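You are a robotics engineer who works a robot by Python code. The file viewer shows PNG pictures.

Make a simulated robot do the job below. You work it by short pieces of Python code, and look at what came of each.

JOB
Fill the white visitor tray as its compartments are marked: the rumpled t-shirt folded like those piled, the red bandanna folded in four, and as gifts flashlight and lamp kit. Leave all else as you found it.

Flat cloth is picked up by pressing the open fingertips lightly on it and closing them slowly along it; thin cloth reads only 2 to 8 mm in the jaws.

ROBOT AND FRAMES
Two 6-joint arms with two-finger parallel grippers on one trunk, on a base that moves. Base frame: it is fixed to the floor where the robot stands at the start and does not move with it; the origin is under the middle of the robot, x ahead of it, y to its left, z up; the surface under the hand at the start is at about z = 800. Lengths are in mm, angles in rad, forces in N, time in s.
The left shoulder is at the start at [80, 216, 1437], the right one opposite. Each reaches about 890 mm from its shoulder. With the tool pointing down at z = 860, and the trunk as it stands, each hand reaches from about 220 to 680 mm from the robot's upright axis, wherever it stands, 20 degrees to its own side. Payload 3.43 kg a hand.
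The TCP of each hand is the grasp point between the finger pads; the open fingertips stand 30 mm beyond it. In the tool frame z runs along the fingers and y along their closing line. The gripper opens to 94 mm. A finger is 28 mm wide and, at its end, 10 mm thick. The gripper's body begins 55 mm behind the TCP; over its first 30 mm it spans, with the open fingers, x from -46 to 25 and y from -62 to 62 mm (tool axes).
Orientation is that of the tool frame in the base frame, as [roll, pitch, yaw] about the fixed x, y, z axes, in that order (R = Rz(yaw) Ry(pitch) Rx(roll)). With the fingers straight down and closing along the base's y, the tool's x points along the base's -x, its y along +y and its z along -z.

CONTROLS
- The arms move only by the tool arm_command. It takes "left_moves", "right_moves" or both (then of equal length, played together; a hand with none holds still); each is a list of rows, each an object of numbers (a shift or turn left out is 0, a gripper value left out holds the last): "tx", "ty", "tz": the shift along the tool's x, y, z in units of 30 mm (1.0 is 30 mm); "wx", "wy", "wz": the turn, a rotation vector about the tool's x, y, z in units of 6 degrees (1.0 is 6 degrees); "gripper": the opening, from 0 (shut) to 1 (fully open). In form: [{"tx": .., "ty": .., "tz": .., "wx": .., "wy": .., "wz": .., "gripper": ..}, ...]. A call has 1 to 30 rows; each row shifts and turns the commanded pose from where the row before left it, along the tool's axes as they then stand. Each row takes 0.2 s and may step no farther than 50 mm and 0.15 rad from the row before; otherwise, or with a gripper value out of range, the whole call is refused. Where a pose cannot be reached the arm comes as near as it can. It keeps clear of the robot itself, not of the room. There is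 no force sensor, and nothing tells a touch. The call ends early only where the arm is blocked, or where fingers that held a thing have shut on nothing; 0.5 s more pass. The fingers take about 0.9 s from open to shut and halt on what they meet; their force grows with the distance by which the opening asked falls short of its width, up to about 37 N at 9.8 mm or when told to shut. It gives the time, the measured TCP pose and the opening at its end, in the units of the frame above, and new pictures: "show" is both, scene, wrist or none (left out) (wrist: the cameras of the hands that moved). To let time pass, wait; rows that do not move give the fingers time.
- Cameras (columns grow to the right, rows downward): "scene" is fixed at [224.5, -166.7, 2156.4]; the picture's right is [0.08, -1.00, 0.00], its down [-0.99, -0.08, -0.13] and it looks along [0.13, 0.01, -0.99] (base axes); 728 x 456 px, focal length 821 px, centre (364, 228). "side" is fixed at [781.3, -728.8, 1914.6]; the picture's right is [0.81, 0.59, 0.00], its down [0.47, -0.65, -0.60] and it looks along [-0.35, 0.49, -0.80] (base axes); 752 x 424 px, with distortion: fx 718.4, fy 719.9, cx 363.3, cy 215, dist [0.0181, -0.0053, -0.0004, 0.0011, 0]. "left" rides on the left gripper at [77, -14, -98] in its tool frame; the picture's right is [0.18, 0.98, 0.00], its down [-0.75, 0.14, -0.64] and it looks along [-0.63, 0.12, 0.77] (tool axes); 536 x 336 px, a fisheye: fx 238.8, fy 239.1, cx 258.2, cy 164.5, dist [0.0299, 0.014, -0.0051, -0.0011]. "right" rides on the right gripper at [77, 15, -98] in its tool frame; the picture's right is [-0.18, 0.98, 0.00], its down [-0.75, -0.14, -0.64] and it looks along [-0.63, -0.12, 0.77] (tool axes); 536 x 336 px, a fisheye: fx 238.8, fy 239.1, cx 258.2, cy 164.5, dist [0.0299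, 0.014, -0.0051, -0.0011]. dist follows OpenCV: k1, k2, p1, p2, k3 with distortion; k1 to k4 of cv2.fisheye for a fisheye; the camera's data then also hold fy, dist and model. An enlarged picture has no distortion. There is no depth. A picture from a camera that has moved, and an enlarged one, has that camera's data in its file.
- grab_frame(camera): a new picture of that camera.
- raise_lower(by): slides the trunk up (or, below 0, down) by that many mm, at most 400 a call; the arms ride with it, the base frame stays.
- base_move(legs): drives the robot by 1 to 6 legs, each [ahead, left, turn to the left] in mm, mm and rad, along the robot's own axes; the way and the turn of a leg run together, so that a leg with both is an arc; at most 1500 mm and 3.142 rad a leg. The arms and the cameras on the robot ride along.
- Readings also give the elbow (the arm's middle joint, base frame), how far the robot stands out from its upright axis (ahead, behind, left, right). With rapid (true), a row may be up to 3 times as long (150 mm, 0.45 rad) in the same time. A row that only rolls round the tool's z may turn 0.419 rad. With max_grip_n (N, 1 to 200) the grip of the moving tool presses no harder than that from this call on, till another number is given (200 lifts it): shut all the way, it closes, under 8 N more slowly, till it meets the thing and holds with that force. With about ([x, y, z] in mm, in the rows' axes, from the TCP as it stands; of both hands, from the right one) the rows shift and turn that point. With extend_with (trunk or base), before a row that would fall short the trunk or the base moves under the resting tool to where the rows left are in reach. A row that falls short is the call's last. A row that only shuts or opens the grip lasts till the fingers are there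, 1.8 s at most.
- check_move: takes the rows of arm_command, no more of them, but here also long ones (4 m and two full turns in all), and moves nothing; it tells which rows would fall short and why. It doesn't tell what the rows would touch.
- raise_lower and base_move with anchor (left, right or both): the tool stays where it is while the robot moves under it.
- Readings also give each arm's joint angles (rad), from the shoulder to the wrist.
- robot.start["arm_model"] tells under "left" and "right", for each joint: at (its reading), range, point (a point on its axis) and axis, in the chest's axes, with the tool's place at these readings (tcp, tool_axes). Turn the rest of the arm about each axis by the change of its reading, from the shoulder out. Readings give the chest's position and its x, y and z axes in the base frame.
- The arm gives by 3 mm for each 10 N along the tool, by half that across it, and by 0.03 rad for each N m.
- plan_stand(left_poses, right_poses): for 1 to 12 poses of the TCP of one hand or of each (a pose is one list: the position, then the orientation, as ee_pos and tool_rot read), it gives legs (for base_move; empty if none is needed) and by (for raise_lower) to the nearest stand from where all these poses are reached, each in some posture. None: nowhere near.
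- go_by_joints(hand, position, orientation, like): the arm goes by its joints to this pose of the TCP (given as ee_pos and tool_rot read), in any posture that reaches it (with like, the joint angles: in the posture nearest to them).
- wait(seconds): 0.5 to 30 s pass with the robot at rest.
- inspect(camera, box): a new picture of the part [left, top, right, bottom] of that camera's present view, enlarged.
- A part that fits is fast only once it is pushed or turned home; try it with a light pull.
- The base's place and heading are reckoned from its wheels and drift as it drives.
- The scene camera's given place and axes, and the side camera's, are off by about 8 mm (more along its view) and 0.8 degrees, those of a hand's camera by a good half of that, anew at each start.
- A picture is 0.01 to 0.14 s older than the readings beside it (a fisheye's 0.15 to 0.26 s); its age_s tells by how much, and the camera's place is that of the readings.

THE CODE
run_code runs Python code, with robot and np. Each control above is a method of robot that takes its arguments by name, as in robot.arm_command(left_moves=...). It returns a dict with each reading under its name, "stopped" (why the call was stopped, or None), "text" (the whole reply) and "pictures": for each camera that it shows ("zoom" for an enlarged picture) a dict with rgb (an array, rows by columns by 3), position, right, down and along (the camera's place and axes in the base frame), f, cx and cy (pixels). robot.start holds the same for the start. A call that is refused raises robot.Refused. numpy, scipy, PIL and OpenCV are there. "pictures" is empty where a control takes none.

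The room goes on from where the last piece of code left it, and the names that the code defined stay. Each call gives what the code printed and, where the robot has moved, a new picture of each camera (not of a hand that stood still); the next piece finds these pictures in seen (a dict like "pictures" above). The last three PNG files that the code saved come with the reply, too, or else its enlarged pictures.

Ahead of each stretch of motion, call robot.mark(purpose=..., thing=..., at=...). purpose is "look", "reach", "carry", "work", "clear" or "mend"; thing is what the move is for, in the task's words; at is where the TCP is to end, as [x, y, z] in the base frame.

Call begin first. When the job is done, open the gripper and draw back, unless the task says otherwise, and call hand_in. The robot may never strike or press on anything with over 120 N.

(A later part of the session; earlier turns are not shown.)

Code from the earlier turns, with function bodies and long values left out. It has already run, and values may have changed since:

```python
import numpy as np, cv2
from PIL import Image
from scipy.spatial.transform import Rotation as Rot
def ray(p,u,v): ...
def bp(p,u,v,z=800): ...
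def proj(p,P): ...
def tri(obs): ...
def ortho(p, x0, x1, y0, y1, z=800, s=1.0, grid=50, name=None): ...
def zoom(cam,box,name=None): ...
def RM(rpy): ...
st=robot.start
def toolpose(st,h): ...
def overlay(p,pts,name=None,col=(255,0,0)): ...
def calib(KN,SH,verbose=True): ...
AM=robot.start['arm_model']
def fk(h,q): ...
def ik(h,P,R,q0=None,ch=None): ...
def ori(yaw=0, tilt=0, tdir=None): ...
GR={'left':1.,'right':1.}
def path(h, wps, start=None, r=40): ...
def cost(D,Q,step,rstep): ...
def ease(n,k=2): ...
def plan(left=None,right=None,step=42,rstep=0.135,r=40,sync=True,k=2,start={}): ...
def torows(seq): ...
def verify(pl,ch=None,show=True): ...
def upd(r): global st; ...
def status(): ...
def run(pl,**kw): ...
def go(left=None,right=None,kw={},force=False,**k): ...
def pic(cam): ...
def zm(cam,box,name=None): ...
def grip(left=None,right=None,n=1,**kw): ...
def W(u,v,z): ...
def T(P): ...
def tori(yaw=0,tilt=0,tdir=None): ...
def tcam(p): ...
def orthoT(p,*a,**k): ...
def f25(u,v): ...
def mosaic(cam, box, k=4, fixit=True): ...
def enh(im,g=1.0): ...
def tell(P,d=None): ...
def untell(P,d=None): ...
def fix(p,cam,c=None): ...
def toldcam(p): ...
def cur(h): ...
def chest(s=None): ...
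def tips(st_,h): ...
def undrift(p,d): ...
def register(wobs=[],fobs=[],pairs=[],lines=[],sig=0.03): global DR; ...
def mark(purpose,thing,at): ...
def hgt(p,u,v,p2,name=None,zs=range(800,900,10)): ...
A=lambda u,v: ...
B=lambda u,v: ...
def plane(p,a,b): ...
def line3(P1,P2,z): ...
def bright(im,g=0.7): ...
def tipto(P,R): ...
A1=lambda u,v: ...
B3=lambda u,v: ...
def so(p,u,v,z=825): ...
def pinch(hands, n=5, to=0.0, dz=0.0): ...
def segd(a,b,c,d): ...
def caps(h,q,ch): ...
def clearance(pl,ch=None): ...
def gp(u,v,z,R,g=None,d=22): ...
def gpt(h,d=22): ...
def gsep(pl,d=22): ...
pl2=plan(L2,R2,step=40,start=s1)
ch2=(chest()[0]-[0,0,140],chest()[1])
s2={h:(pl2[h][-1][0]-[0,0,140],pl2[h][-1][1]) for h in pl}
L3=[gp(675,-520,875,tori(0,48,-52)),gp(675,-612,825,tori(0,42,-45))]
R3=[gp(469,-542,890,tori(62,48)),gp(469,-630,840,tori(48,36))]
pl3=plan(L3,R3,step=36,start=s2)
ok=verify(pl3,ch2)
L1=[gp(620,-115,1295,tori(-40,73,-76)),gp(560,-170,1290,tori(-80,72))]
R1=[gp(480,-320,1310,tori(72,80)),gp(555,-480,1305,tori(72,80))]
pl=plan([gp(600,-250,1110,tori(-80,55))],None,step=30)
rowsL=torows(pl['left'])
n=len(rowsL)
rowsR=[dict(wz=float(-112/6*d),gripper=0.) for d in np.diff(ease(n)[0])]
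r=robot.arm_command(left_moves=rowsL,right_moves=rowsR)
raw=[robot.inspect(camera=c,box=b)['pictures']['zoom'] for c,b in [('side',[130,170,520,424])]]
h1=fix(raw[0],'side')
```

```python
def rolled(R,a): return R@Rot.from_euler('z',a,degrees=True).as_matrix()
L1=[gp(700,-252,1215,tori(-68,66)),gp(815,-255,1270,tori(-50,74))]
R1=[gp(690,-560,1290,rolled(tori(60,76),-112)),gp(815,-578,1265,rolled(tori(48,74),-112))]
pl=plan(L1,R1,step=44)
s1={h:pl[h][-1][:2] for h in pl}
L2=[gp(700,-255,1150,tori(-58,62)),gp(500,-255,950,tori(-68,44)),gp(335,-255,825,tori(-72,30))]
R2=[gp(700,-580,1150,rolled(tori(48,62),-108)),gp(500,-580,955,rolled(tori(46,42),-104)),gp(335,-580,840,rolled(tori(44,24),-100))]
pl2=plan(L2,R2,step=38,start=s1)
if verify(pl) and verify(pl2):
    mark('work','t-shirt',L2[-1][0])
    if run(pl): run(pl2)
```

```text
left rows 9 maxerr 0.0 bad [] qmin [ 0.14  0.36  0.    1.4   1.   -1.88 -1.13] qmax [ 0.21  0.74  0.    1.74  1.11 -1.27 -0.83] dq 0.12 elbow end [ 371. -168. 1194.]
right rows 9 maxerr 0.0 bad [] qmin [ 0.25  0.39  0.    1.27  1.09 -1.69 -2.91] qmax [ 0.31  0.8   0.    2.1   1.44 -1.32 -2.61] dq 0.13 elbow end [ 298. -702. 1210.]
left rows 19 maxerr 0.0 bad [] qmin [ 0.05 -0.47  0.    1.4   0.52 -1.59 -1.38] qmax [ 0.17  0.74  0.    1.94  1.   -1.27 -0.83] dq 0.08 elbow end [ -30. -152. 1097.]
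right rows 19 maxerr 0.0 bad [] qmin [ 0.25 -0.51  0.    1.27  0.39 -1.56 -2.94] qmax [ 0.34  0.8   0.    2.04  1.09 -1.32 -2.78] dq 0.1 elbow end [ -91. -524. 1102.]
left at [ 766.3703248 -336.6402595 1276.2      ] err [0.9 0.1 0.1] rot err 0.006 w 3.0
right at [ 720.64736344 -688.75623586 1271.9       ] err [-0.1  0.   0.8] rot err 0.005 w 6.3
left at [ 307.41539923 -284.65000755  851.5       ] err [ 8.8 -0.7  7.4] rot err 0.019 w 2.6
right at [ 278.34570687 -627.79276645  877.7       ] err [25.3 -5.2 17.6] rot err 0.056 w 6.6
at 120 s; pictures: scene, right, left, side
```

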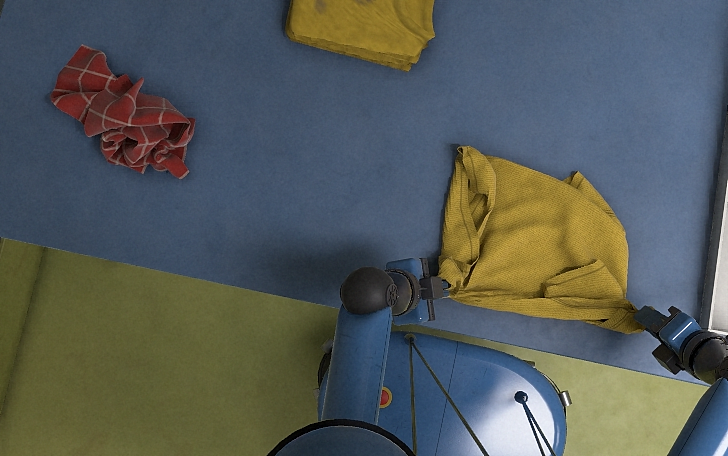

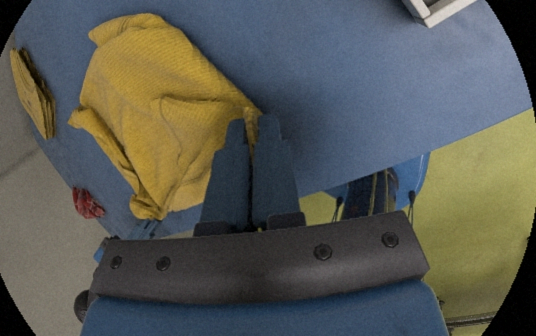

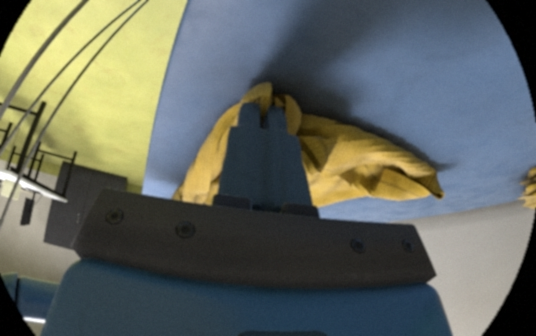

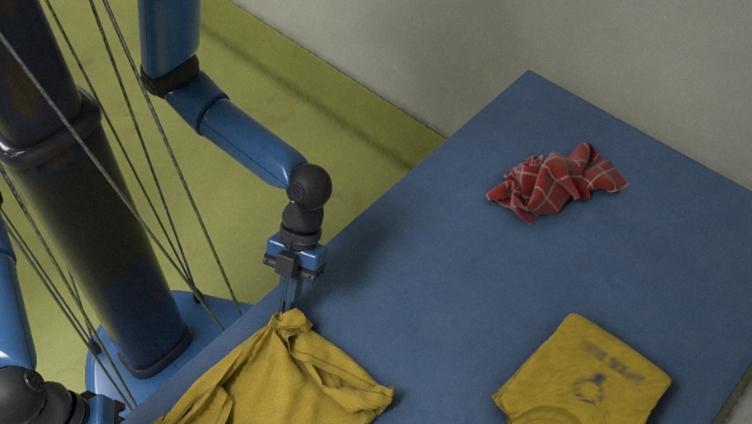

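```python
status()
m=mosaic('scene',[430,135,660,345],k=5)
Image.fromarray(enh(orthoT(m,300,630,-610,-200,z=815,s=3.3,grid=50))).save('a.png')
zS=zm('side',[240,300,410,424]); Image.fromarray(cv2.resize(enh(zS['rgb']),None,fx=1.6,fy=1.6,interpolation=cv2.INTER_CUBIC)).save('b.png')
zR=zm('right',[60,0,280,220]);Image.fromarray(cv2.resize(enh(zR['rgb']),None,fx=1.8,fy=1.8,interpolation=cv2.INTER_CUBIC)).save('c.png')
```

```text
left [ 307.41539923 -284.65000755  851.5       ] z [ 0.1  -0.5  -0.86] y [0.98 0.19 0.  ] w 2.6 q [0.063, -0.452, 0.0, 1.927, 0.532, -1.342, -1.379]
right [ 278.34570687 -627.79276645  877.7       ] z [ 0.36  0.28 -0.89] y [-0.58 -0.68 -0.45] w 6.6 q [0.354, -0.452, 0.0, 2.032, 0.436, -1.395, -2.95]
t 120.0 base [-19.4, -371.8, -0.115] chest [-19.7, -368.3, 1436.9]
at 120 s; pictures: a.png, b.png, c.png
```

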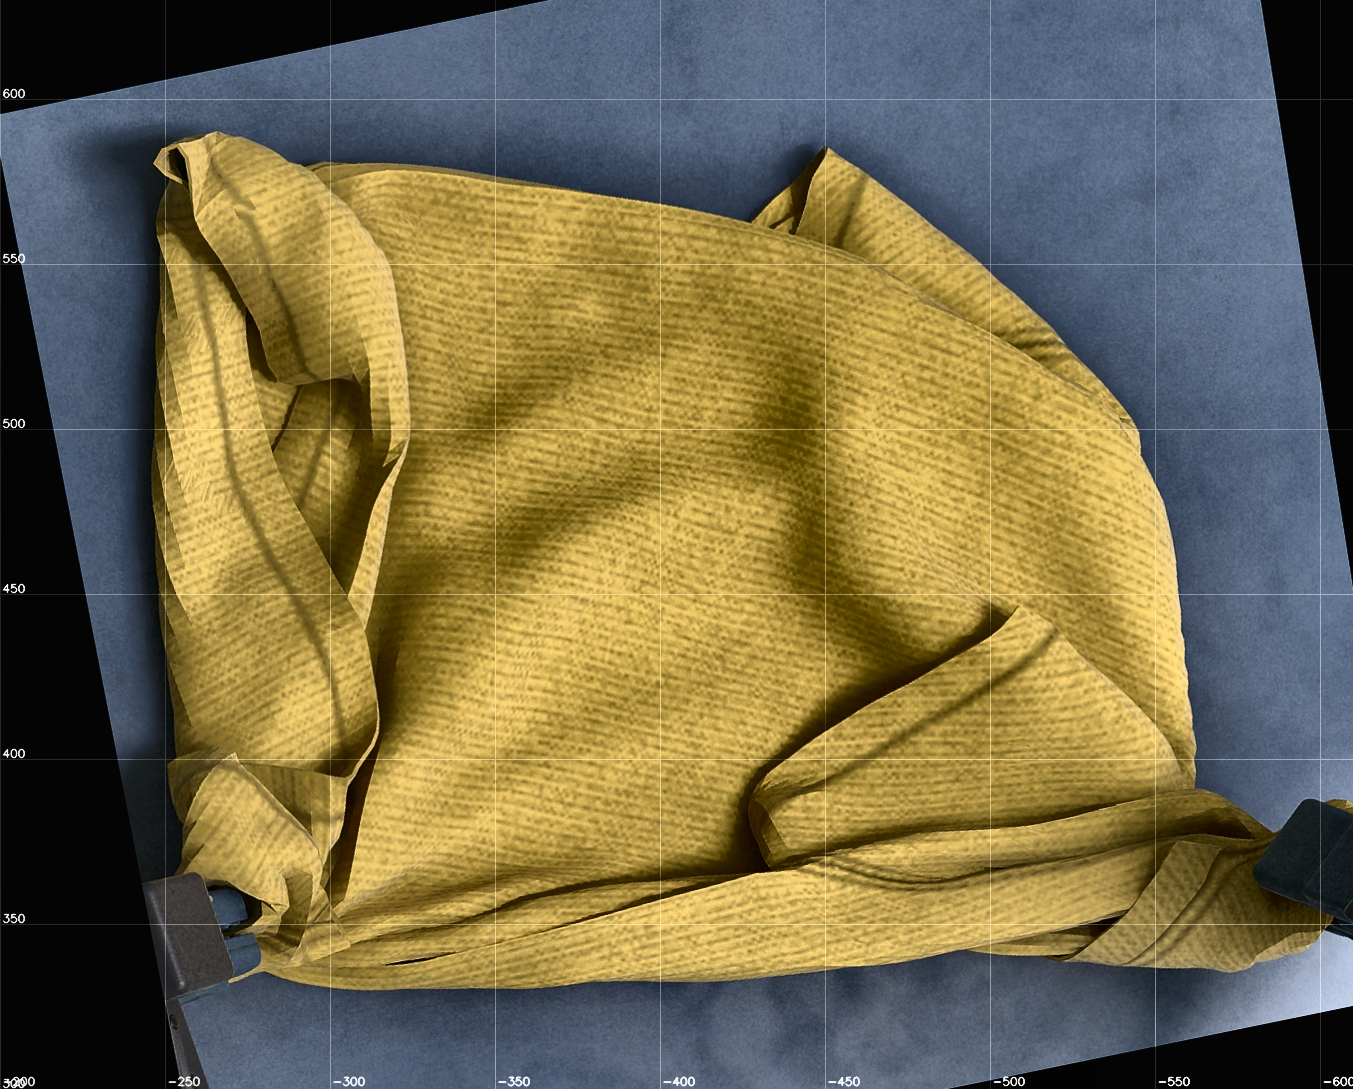

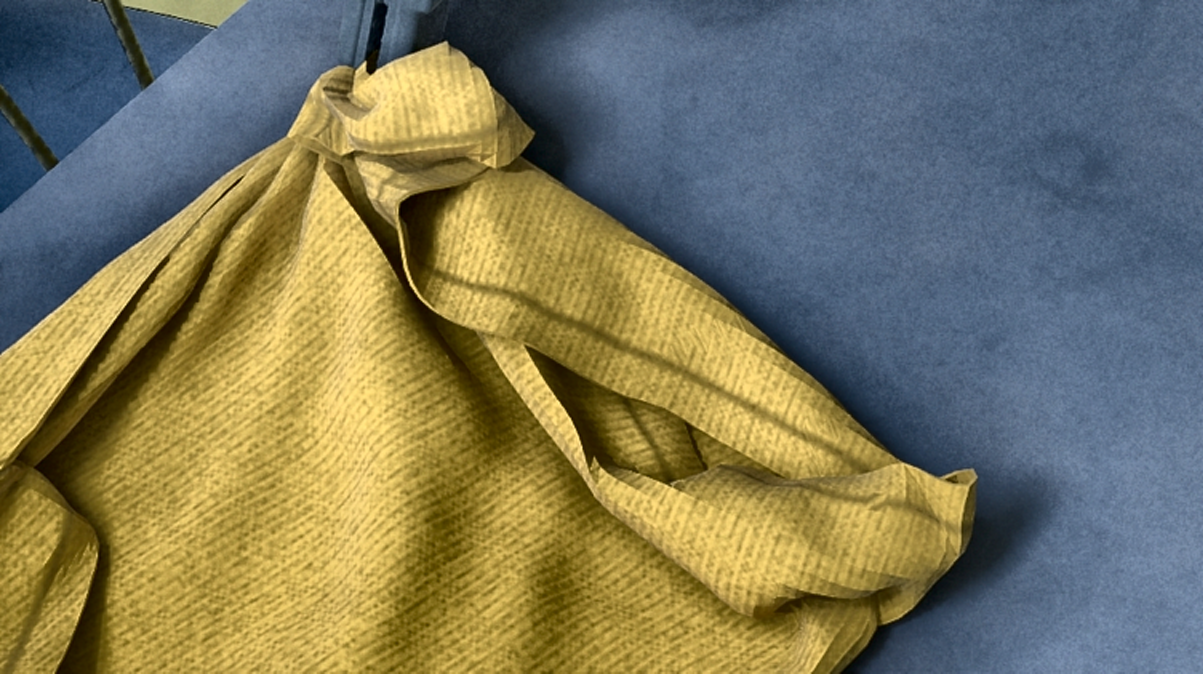

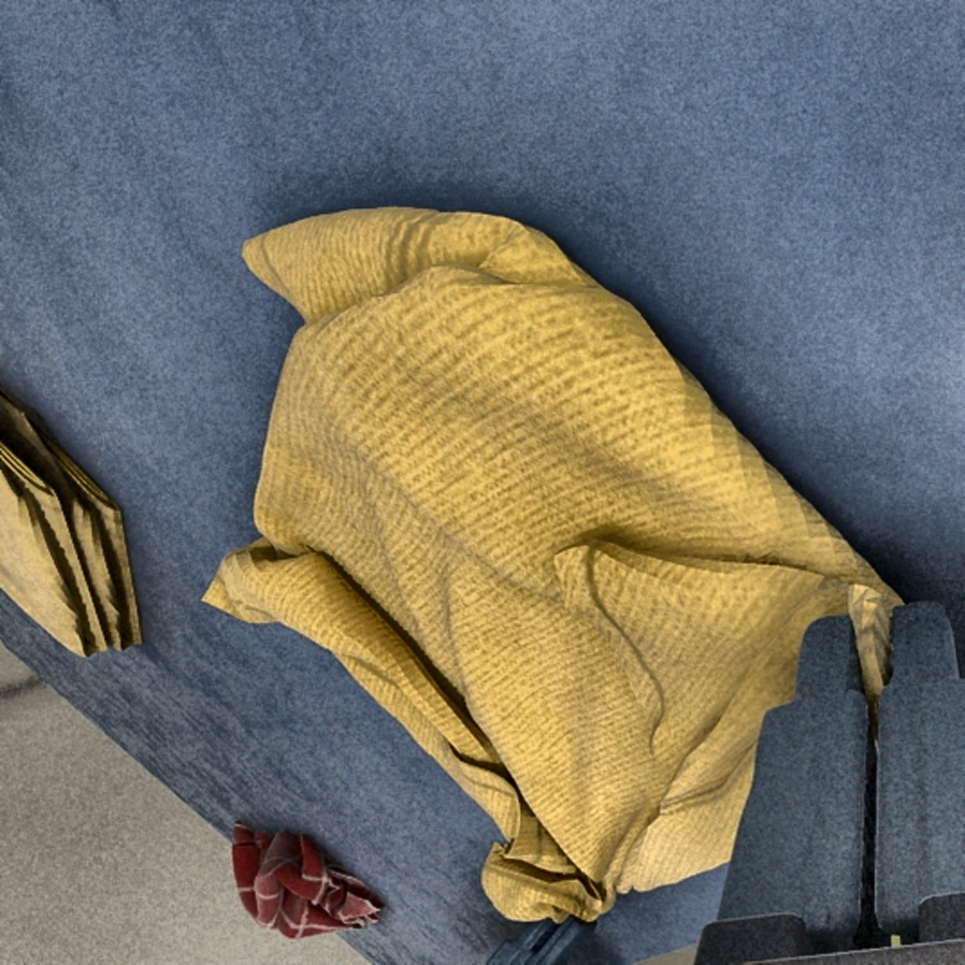

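```python
for h in AM: AM[h]['range'][1][0]=-0.44
zL=zm('left',[370,135,460,225]); zR2=zm('right',[60,80,130,150]); zS2=zm('side',[345,375,405,420]); zC=zm('scene',[440,138,510,200])
Image.fromarray(np.hstack([enh(zL['rgb']),enh(zR2['rgb'])])).save('a.png')
Image.fromarray(np.vstack([enh(zS2['rgb'])[:,:728],enh(zC['rgb'])])).save('b.png')
print(T(tri([(zS,975/1.6,470/1.6),(zR,203/1.8,599/1.8),so(m,581,-246.5,815)])[0]))
```

```text
[ 578.55792742 -246.33099727  839.25087995]
at 120 s; pictures: a.png, b.png
```

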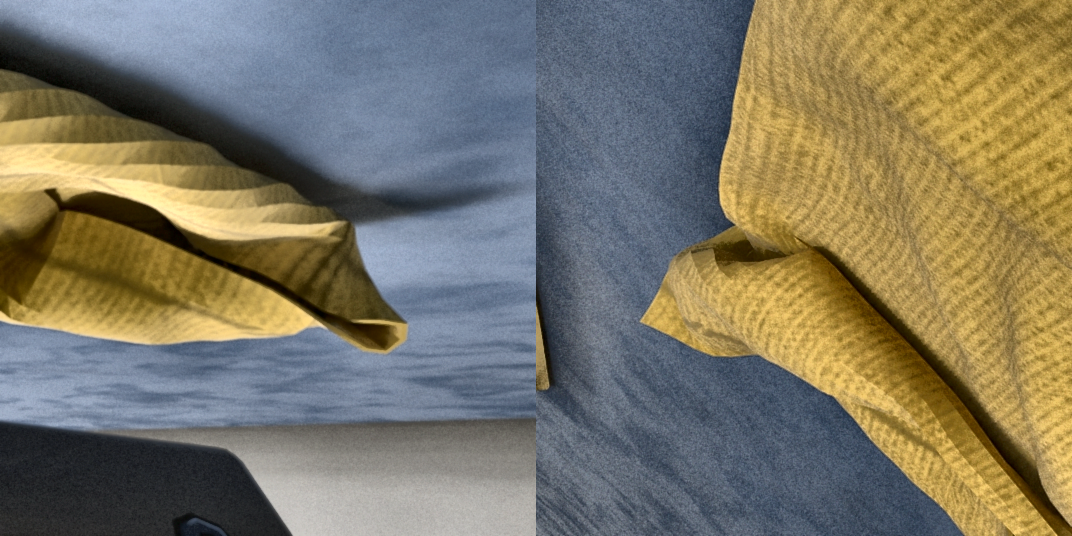

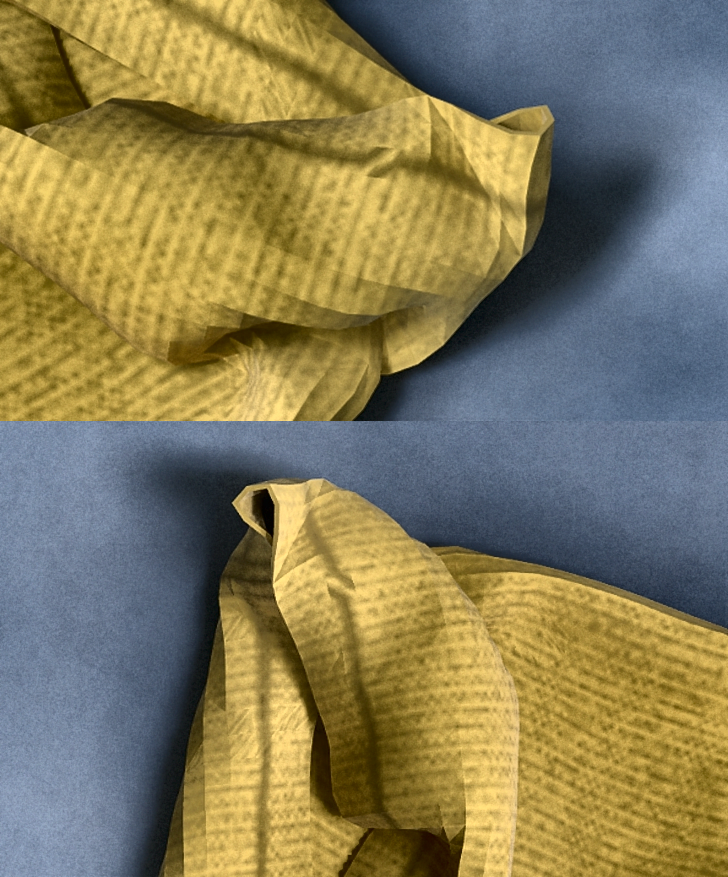

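```python
tl,Rl=cur('left'); tr,Rr=cur('right')
mark('clear','t-shirt',tl+[0,30,50])
grip(left=0.45,right=0.45)
Rg=tori(0,12,90); G=tipto(W(571,-254,815),Rg)
mark('reach','t-shirt hem corners',G)
pl=plan([(tl-Rl[:,2]*30,Rl),(tl-Rl[:,2]*50+W(8,0,0),Rl),(tl-Rl[:,2]*60+W(20,0,0),tori(-72,25))],
        [(tr-Rr[:,2]*60+W(10,0,0),Rr),(W(520,-440,950),rolled(tori(20,18,60),-40),0.4),(G-Rg[:,2]*65,Rg,0.4)],step=44)
if verify(pl) and clearance(pl)>25: run(pl)
zS=zm('side',[255,290,345,365]); zL=zm('left',[170,0,360,190]); zR=zm('right',[160,0,360,200])
Image.fromarray(enh(zS['rgb'])).save('a.png'); Image.fromarray(np.hstack([enh(zL['rgb']),overlay(zR,[G+Rg@np.array([x,s*19,30]) for x in(-14,14) for s in(-1,1)])])).save('b.png')
```

```text
grip None 41.9 42.6 [296.6, -273.8, 852.1] [280.6, -619.4, 878.6]
left rows 23 maxerr 8.0 bad [1, 2, 3, 4, 5, 6, 7, 8, 9, 10, 11, 12, 13, 14, 15, 16] qmin [ 0.06 -0.44  0.    1.92  0.42 -1.58 -1.42] qmax [ 0.19 -0.42  0.    2.1   0.53 -1.36 -1.32] dq 0.07 elbow end [ -15. -161. 1091.]
right rows 23 maxerr 3.5 bad [1, 2] qmin [-0.55 -0.44  0.    1.04  0.16 -1.66 -2.95] qmax [ 0.42  0.53  0.    2.19  0.44 -1.41  0.51] dq 0.22 elbow end [ 234. -508. 1144.]
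at 121 s; pictures: scene, right, left, side, a.png, b.png
```

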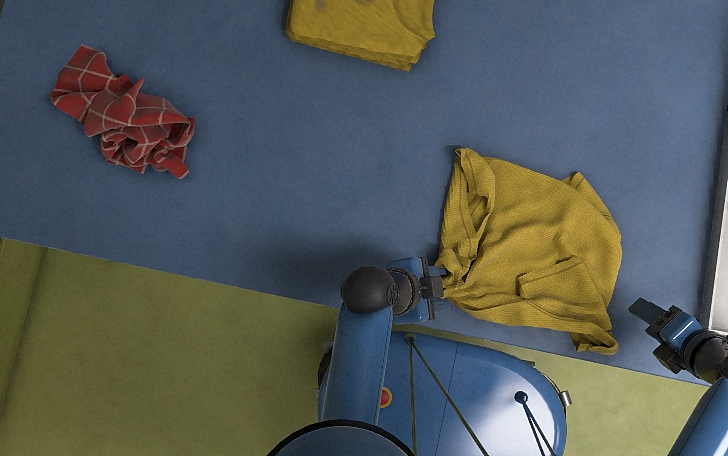

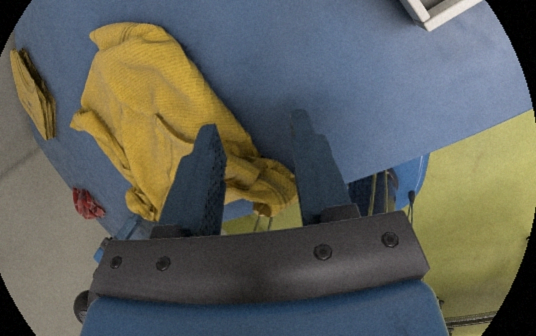

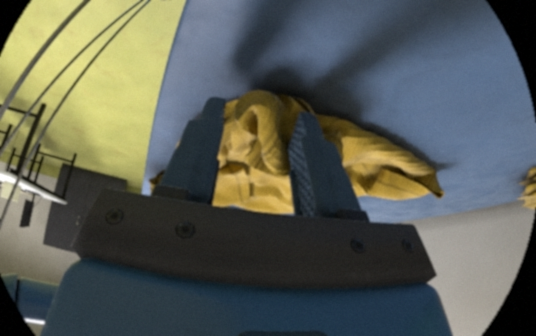

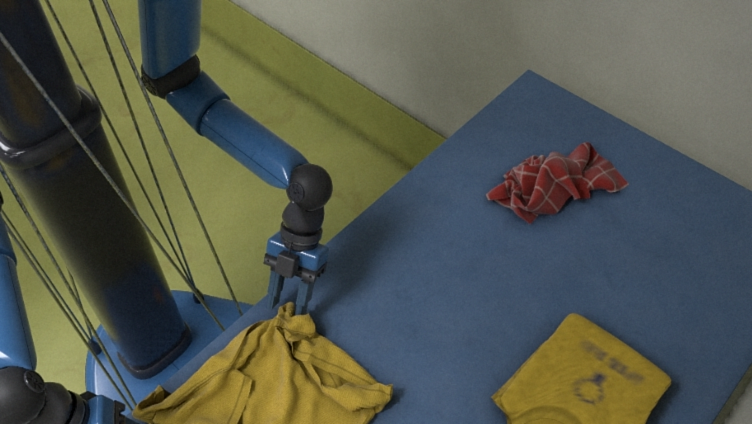

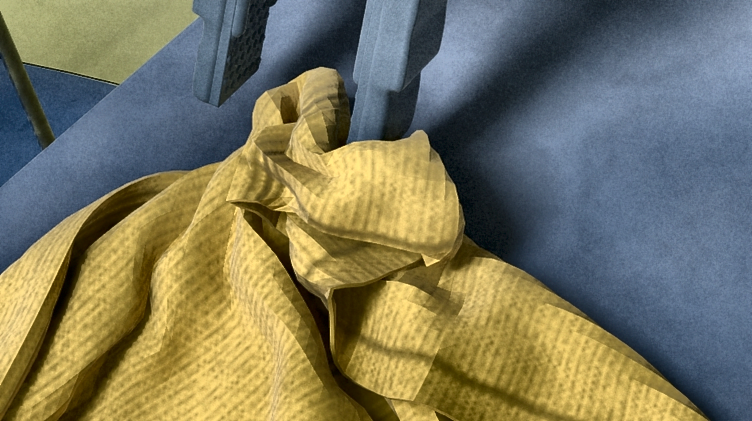

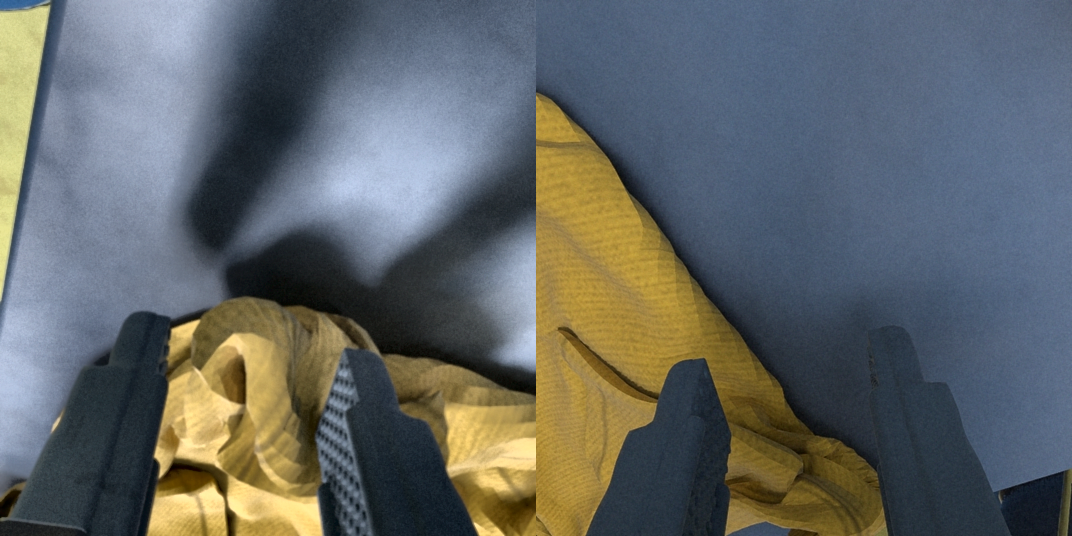

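```python
zC=zm('scene',[425,250,495,312]); zS=zm('side',[265,298,325,348]); zR=zm('right',[115,175,185,235]); zL=zm('left',[205,85,305,185])
Image.fromarray(np.vstack([enh(zC['rgb']),enh(zS['rgb'])[:,:728]])).save('a.png'); Image.fromarray(np.hstack([enh(zL['rgb']),enh(zR['rgb'])])).save('b.png')
m=mosaic('scene',[430,135,660,365],k=4)
Image.fromarray(enh(orthoT(m,260,630,-610,-200,z=815,s=2.8,grid=50))).save('c.png')
```

```text
at 121 s; pictures: a.png, b.png, c.png
```

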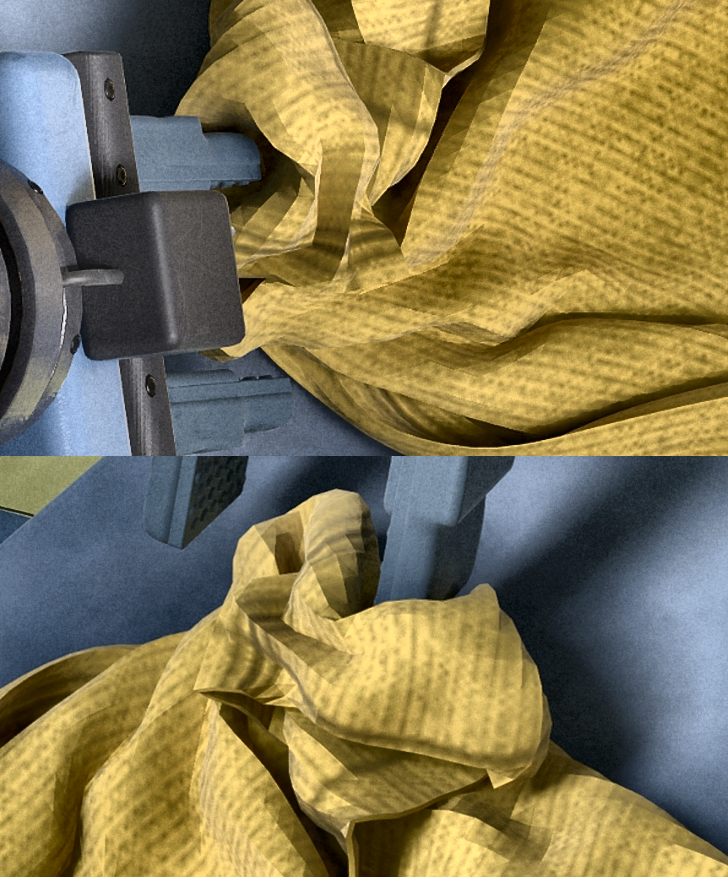

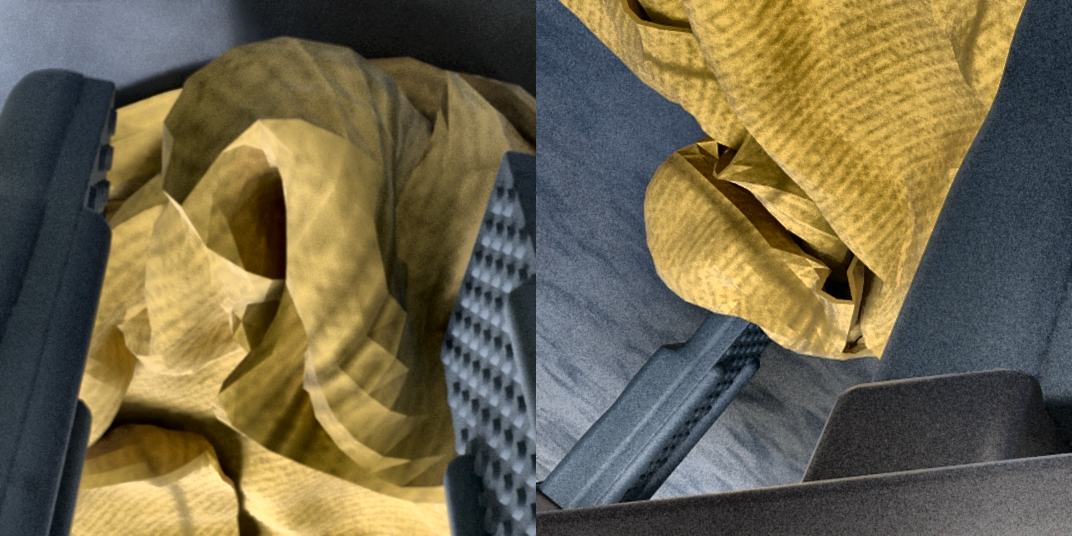

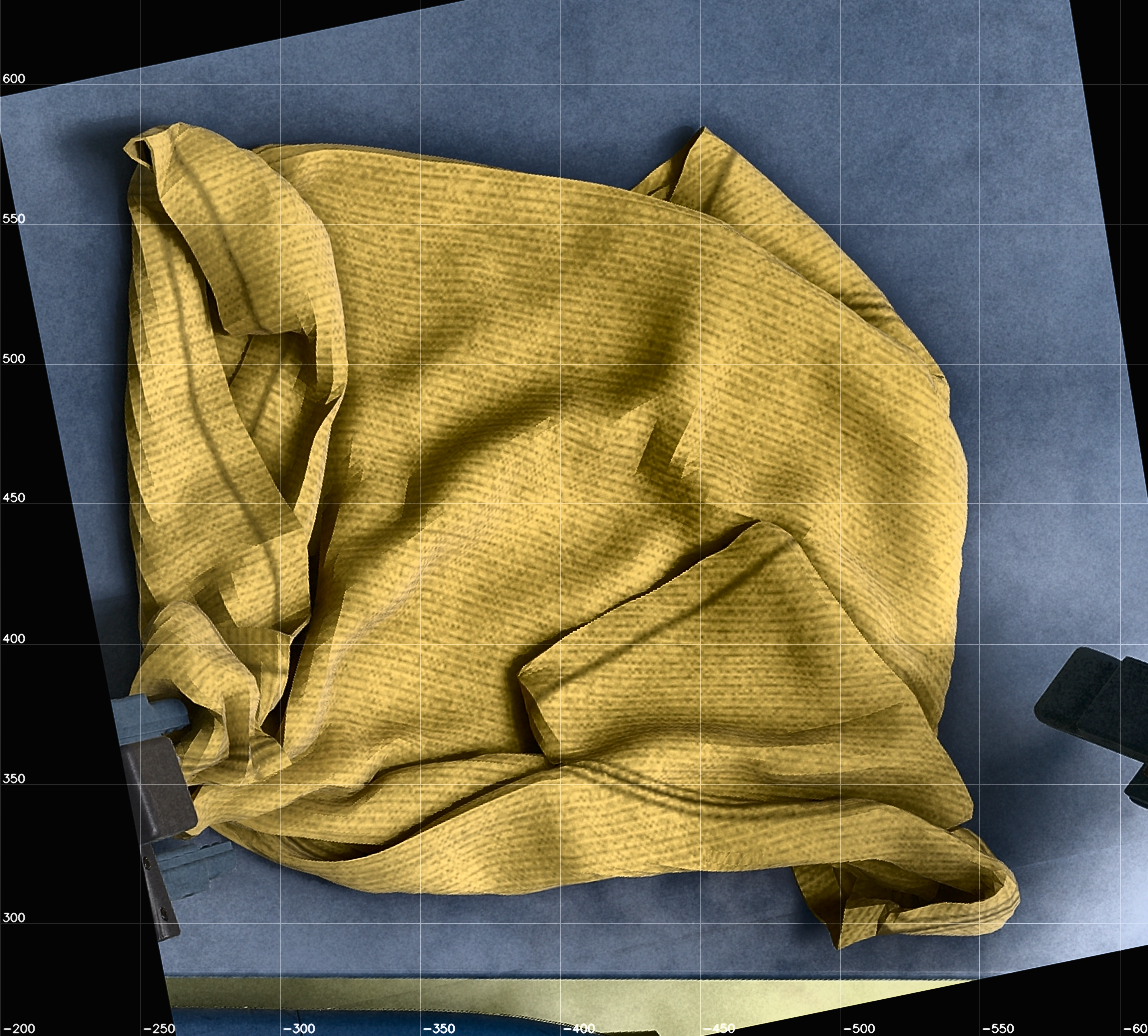

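```python
for h in AM: AM[h]['range'][1][0]=-0.455
tl,Rl=cur('left'); tr,Rr=cur('right')
Rg=tori(0,20); G=tipto(W(573,-254,815),Rg)
mark('reach','t-shirt hem corner',G)
pl=plan([(tl-Rl[:,2]*30+W(5,8,-5),Rl),(tl-Rl[:,2]*50+W(18,15,-5),Rl),(tl-Rl[:,2]*60+W(35,25,0),tori(-72,28))],
        [(tr+W(25,0,45),Rr),(W(500,-440,950),rolled(tori(15,20),-45),0.4),(G-Rg[:,2]*65,Rg,0.4)],step=44)
if verify(pl) and clearance(pl)>20: run(pl)
zR=zm('right',[160,0,360,200])
Image.fromarray(cv2.resize(overlay(zR,[G+Rg@np.array([x,s*19,30]) for x in(-14,14) for s in(-1,1)]),None,fx=1.5,fy=1.5)).save('a.png')
zS=zm('side',[335,350,425,420]); Image.fromarray(overlay(zS,tips(st,'right')+[G+Rg@np.array([x,s*19,30]) for x in(-14,14) for s in(-1,1)])).save('b.png')
```

```text
left rows 22 maxerr 0.0 bad [] qmin [ 0.06 -0.45  0.    1.93  0.49 -1.64 -1.47] qmax [ 0.26 -0.37  0.    2.05  0.53 -1.35 -1.37] dq 0.06 elbow end [   5. -176. 1086.]
right rows 22 maxerr 0.0 bad [] qmin [-0.76 -0.45  0.    1.25 -0.24 -1.54 -2.95] qmax [ 0.35  0.38  0.    2.13  0.44 -1.37  0.75] dq 0.21 elbow end [ 174. -494. 1115.]
arm gap [271, 271, 271, 278, 285, 292, 286, 278, 270, 263, 253, 240, 227, 214, 195, 172, 149, 127, 108, 92, 80, 74, 64] lowest body z 877
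left at [ 340.16291716 -234.05870326  903.3       ] err [-0.1 -0.5 -0.5] rot err 0.007 w 41.9
right at [ 504.35679729 -318.86383124  904.2       ] err [-0.3  0.4 -0.1] rot err 0.004 w 39.6
at 126 s; pictures: scene, right, left, side, a.png, b.png
```

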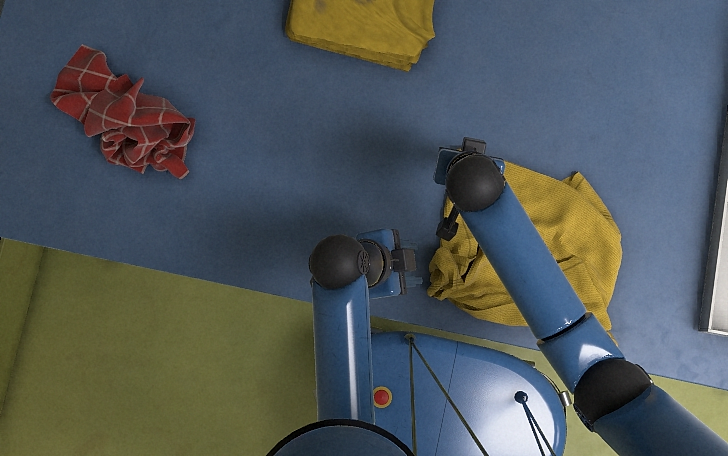

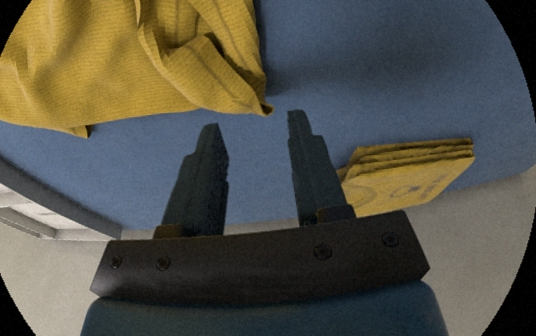

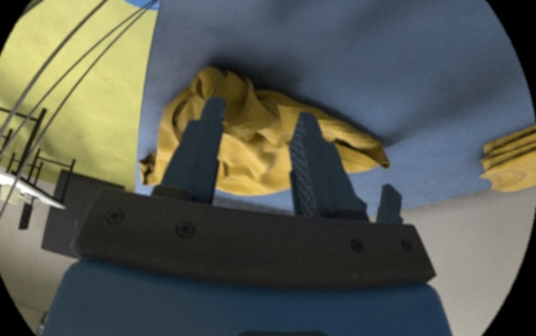

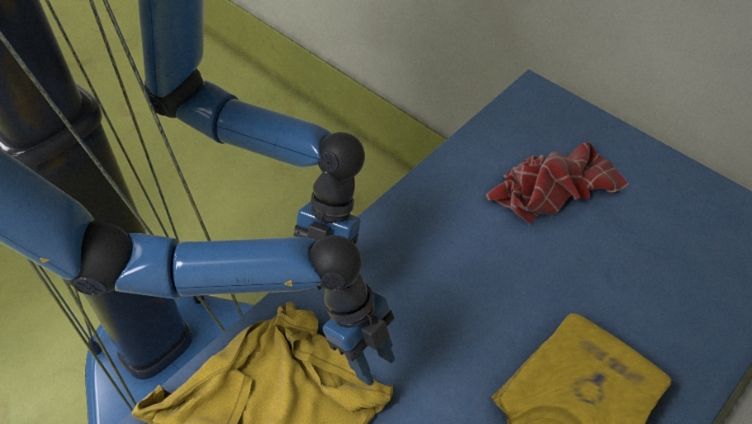

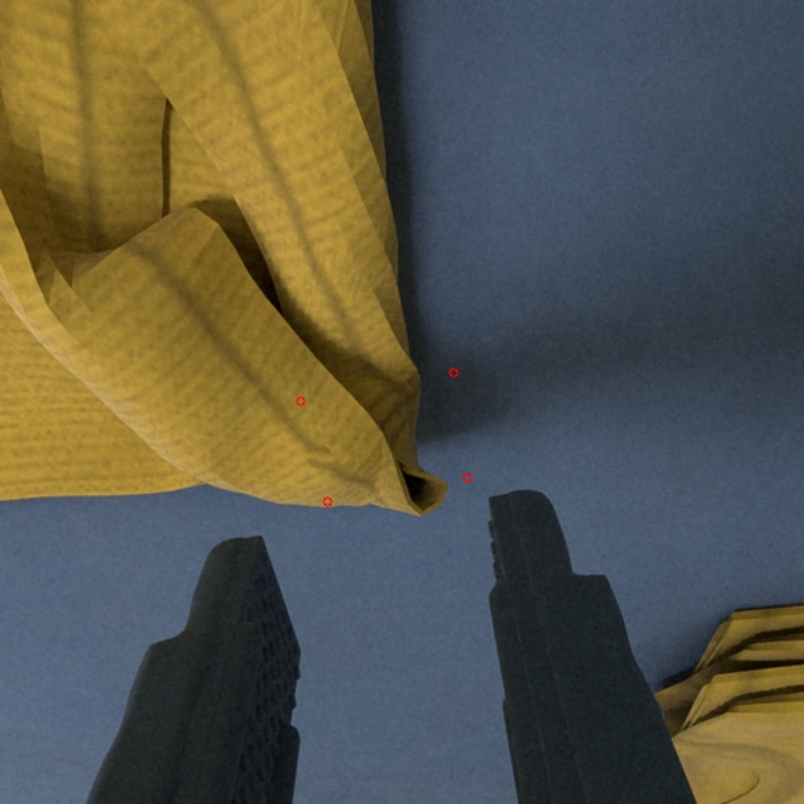

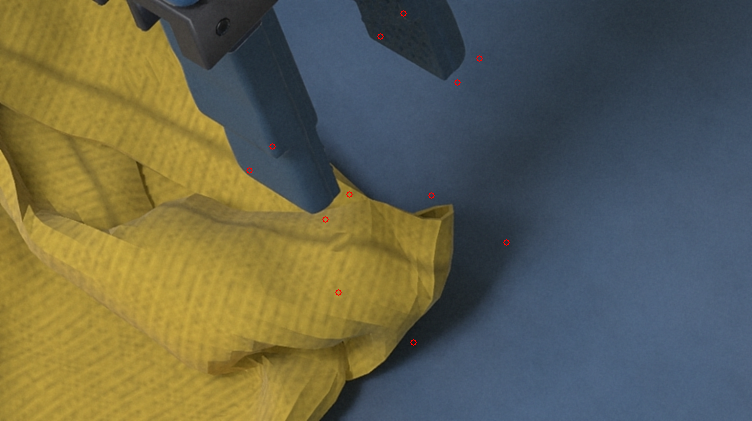

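```python
G=tipto(W(568,-255,813),Rg)
go(right=[(G,Rg,0.42)],step=25)
def pinch(hands,n=3,to=0.0):
    rows={}
    for h in hands:
        rows[h+'_moves']=[{'gripper':float(x)} for x in np.linspace(GR[h],to,n+1)[1:]]; GR[h]=to
    r=robot.arm_command(**rows); upd(r); print('pinch',r['stopped'],r['time'],r['left_gripper_width'],r['right_gripper_width'],T(cur('left')[0]).round(1),T(cur('right')[0]).round(1))
pinch(['right'],n=2)
zR=zm('right',[180,40,340,200],'a.png'); zS=zm('side',[335,350,425,420],'b.png')
```

```text
right at [ 521.51499288 -322.91923801  841.9       ] err [-0.1 -0.5  0.7] rot err 0.002 w 39.6
pinch None 130.4 41.9 2.6 [ 366.4 -190.   903.3] [ 558.  -255.   841.2]
at 130 s; pictures: scene, right, side, a.png, b.png
```

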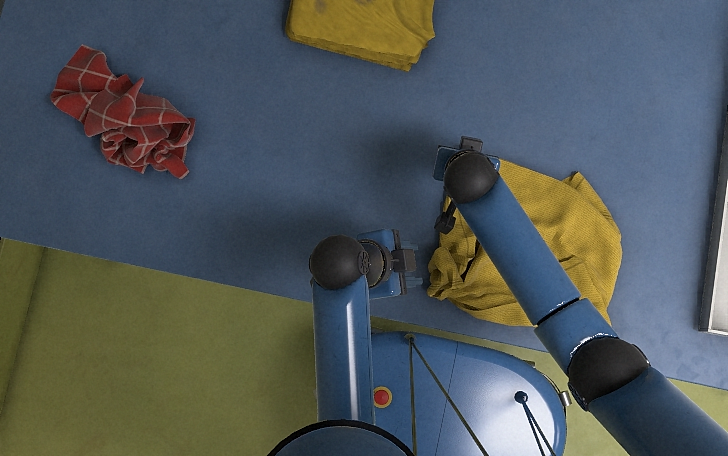

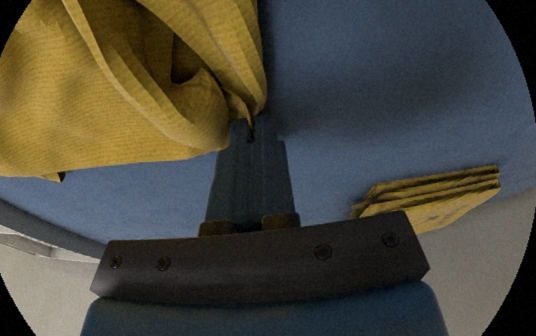

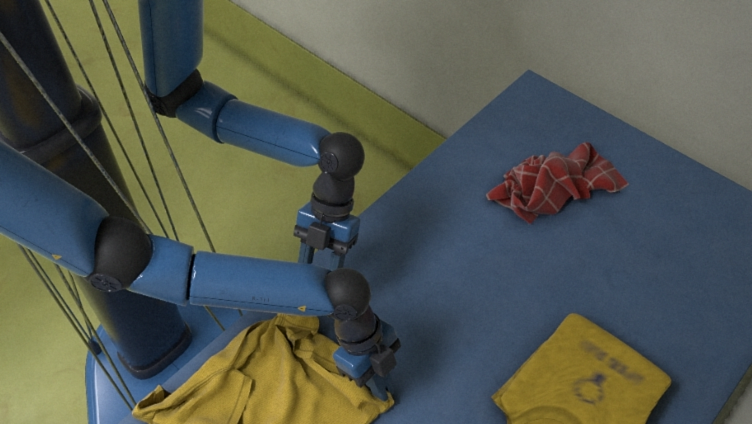

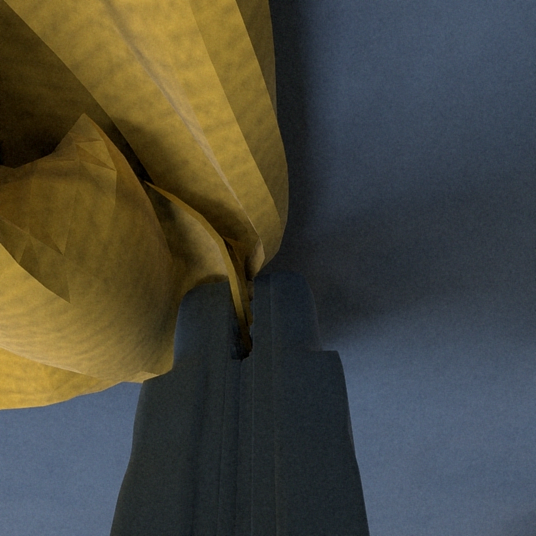

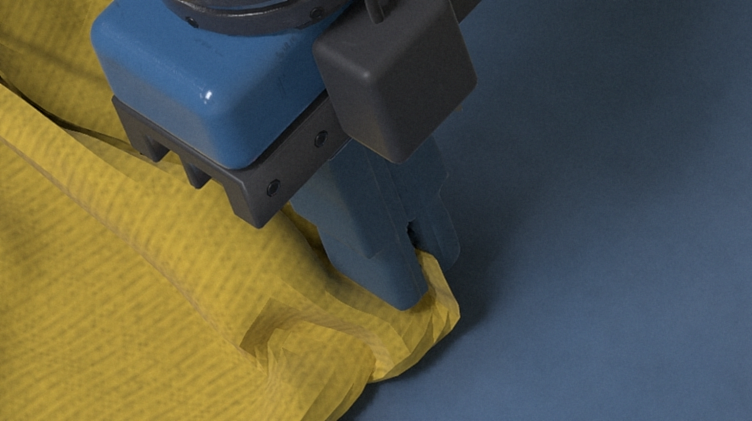

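```python
R1=[gp(600,-245,900,tori(0,28,10)),gp(690,-225,1010,tori(0,48,30))]
mark('work','t-shirt hem',R1[-1][0])
pl=plan(None,R1,step=36)
if verify(pl) and clearance(pl)>20: run(pl)
zS=zm('side',[230,250,470,424]); Image.fromarray(cv2.resize(enh(zS['rgb']),None,fx=1.8,fy=1.8,interpolation=cv2.INTER_CUBIC)).save('a.png')
zC=zm('scene',[410,200,540,330]); Image.fromarray(cv2.resize(enh(zC['rgb']),None,fx=1.6,fy=1.6,interpolation=cv2.INTER_CUBIC)).save('b.png')
```

```text
right rows 9 maxerr 0.0 bad [] qmin [-0.74  0.42  0.    0.91 -0.25 -1.18  0.57] qmax [-0.58  0.47  0.    1.32 -0.03 -0.95  0.8 ] dq 0.1 elbow end [ 213. -509. 1130.]
arm gap [61, 65, 74, 82, 88, 102, 118, 136, 149, 155] lowest body z 882
right at [ 642.40317365 -315.01052449 1024.3       ] err [ 0.8  0.5 -0.4] rot err 0.007 w 2.6
at 133 s; pictures: scene, right, side, a.png, b.png
```

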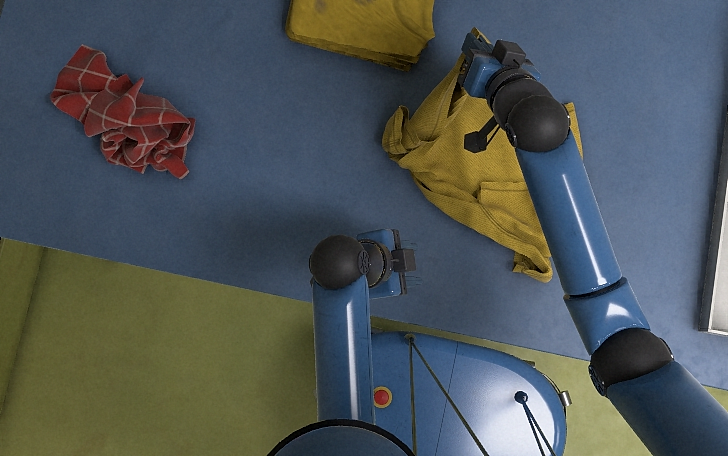

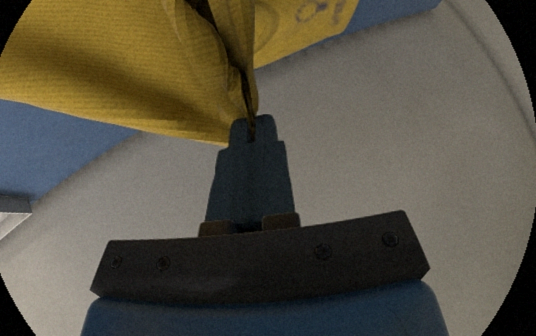

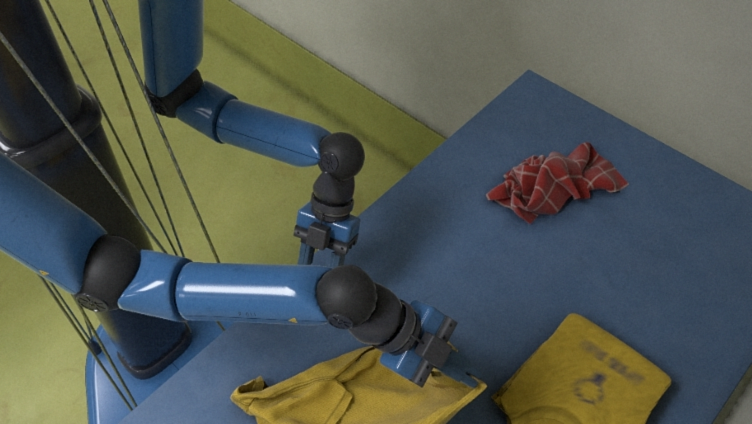

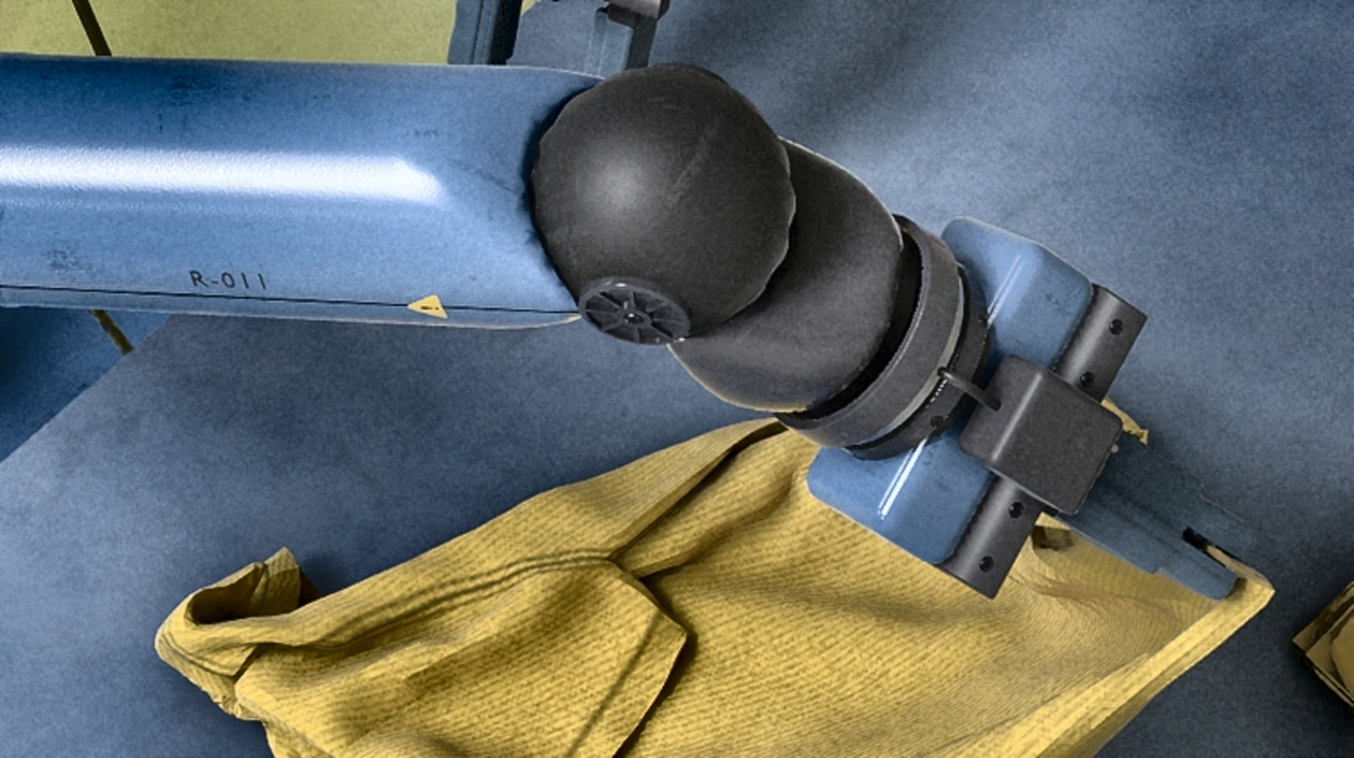

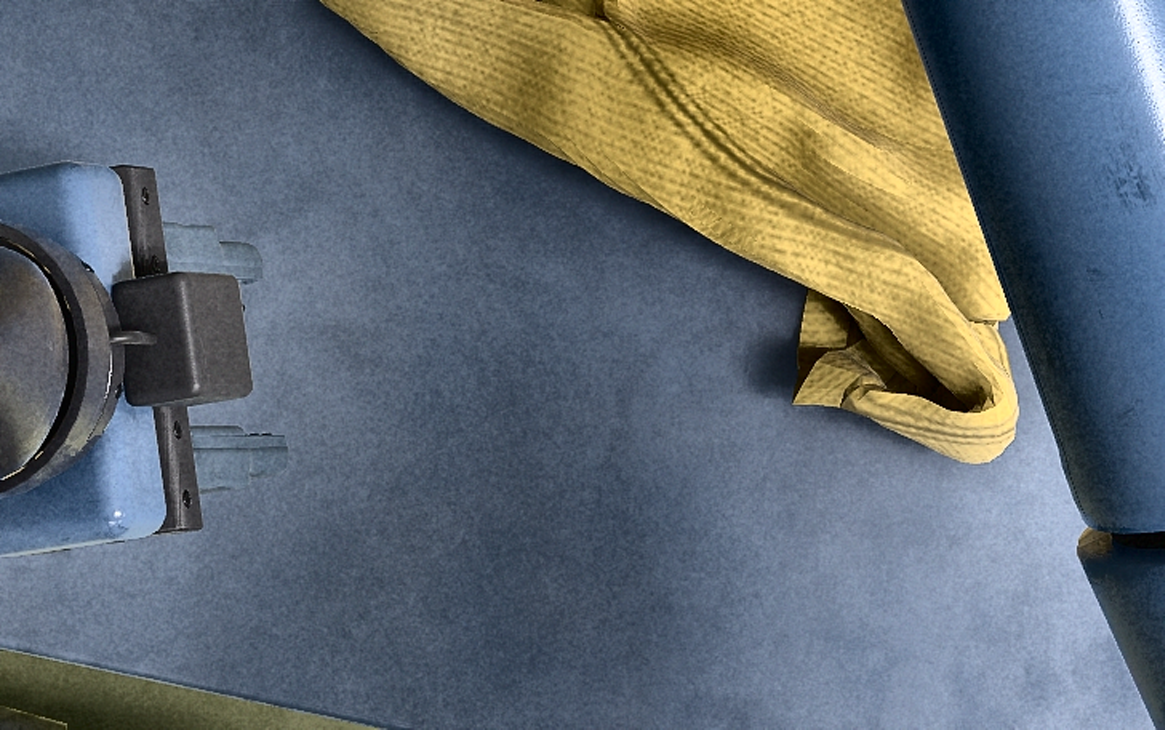

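```python
zC=zm('scene',[372,92,452,176]); Image.fromarray(cv2.resize(enh(zC['rgb'])[:,130:620],None,fx=2.2,fy=2.2,interpolation=cv2.INTER_CUBIC)).save('a.png')
pl_=pic('left'); pr_=pic('right'); print(proj(pl_,W(590,-135,830)),proj(pr_,W(590,-135,830)))
u,v=proj(pl_,W(590,-150,830)); zL=zm('left',[max(0,u-50),v-50,min(536,u+50),v+50]); Image.fromarray(cv2.resize(enh(zL['rgb']),None,fx=1.5,fy=1.5)).save('b.png')
m=mosaic('scene',[370,20,600,290],k=3)
Image.fromarray(enh(orthoT(m,360,760,-500,-80,z=815,s=2.2,grid=50))).save('c.png')
```

```text
[471.93830466 133.51303551] [ 245.37059393 -149.05633452]
at 133 s; pictures: a.png, b.png, c.png
```

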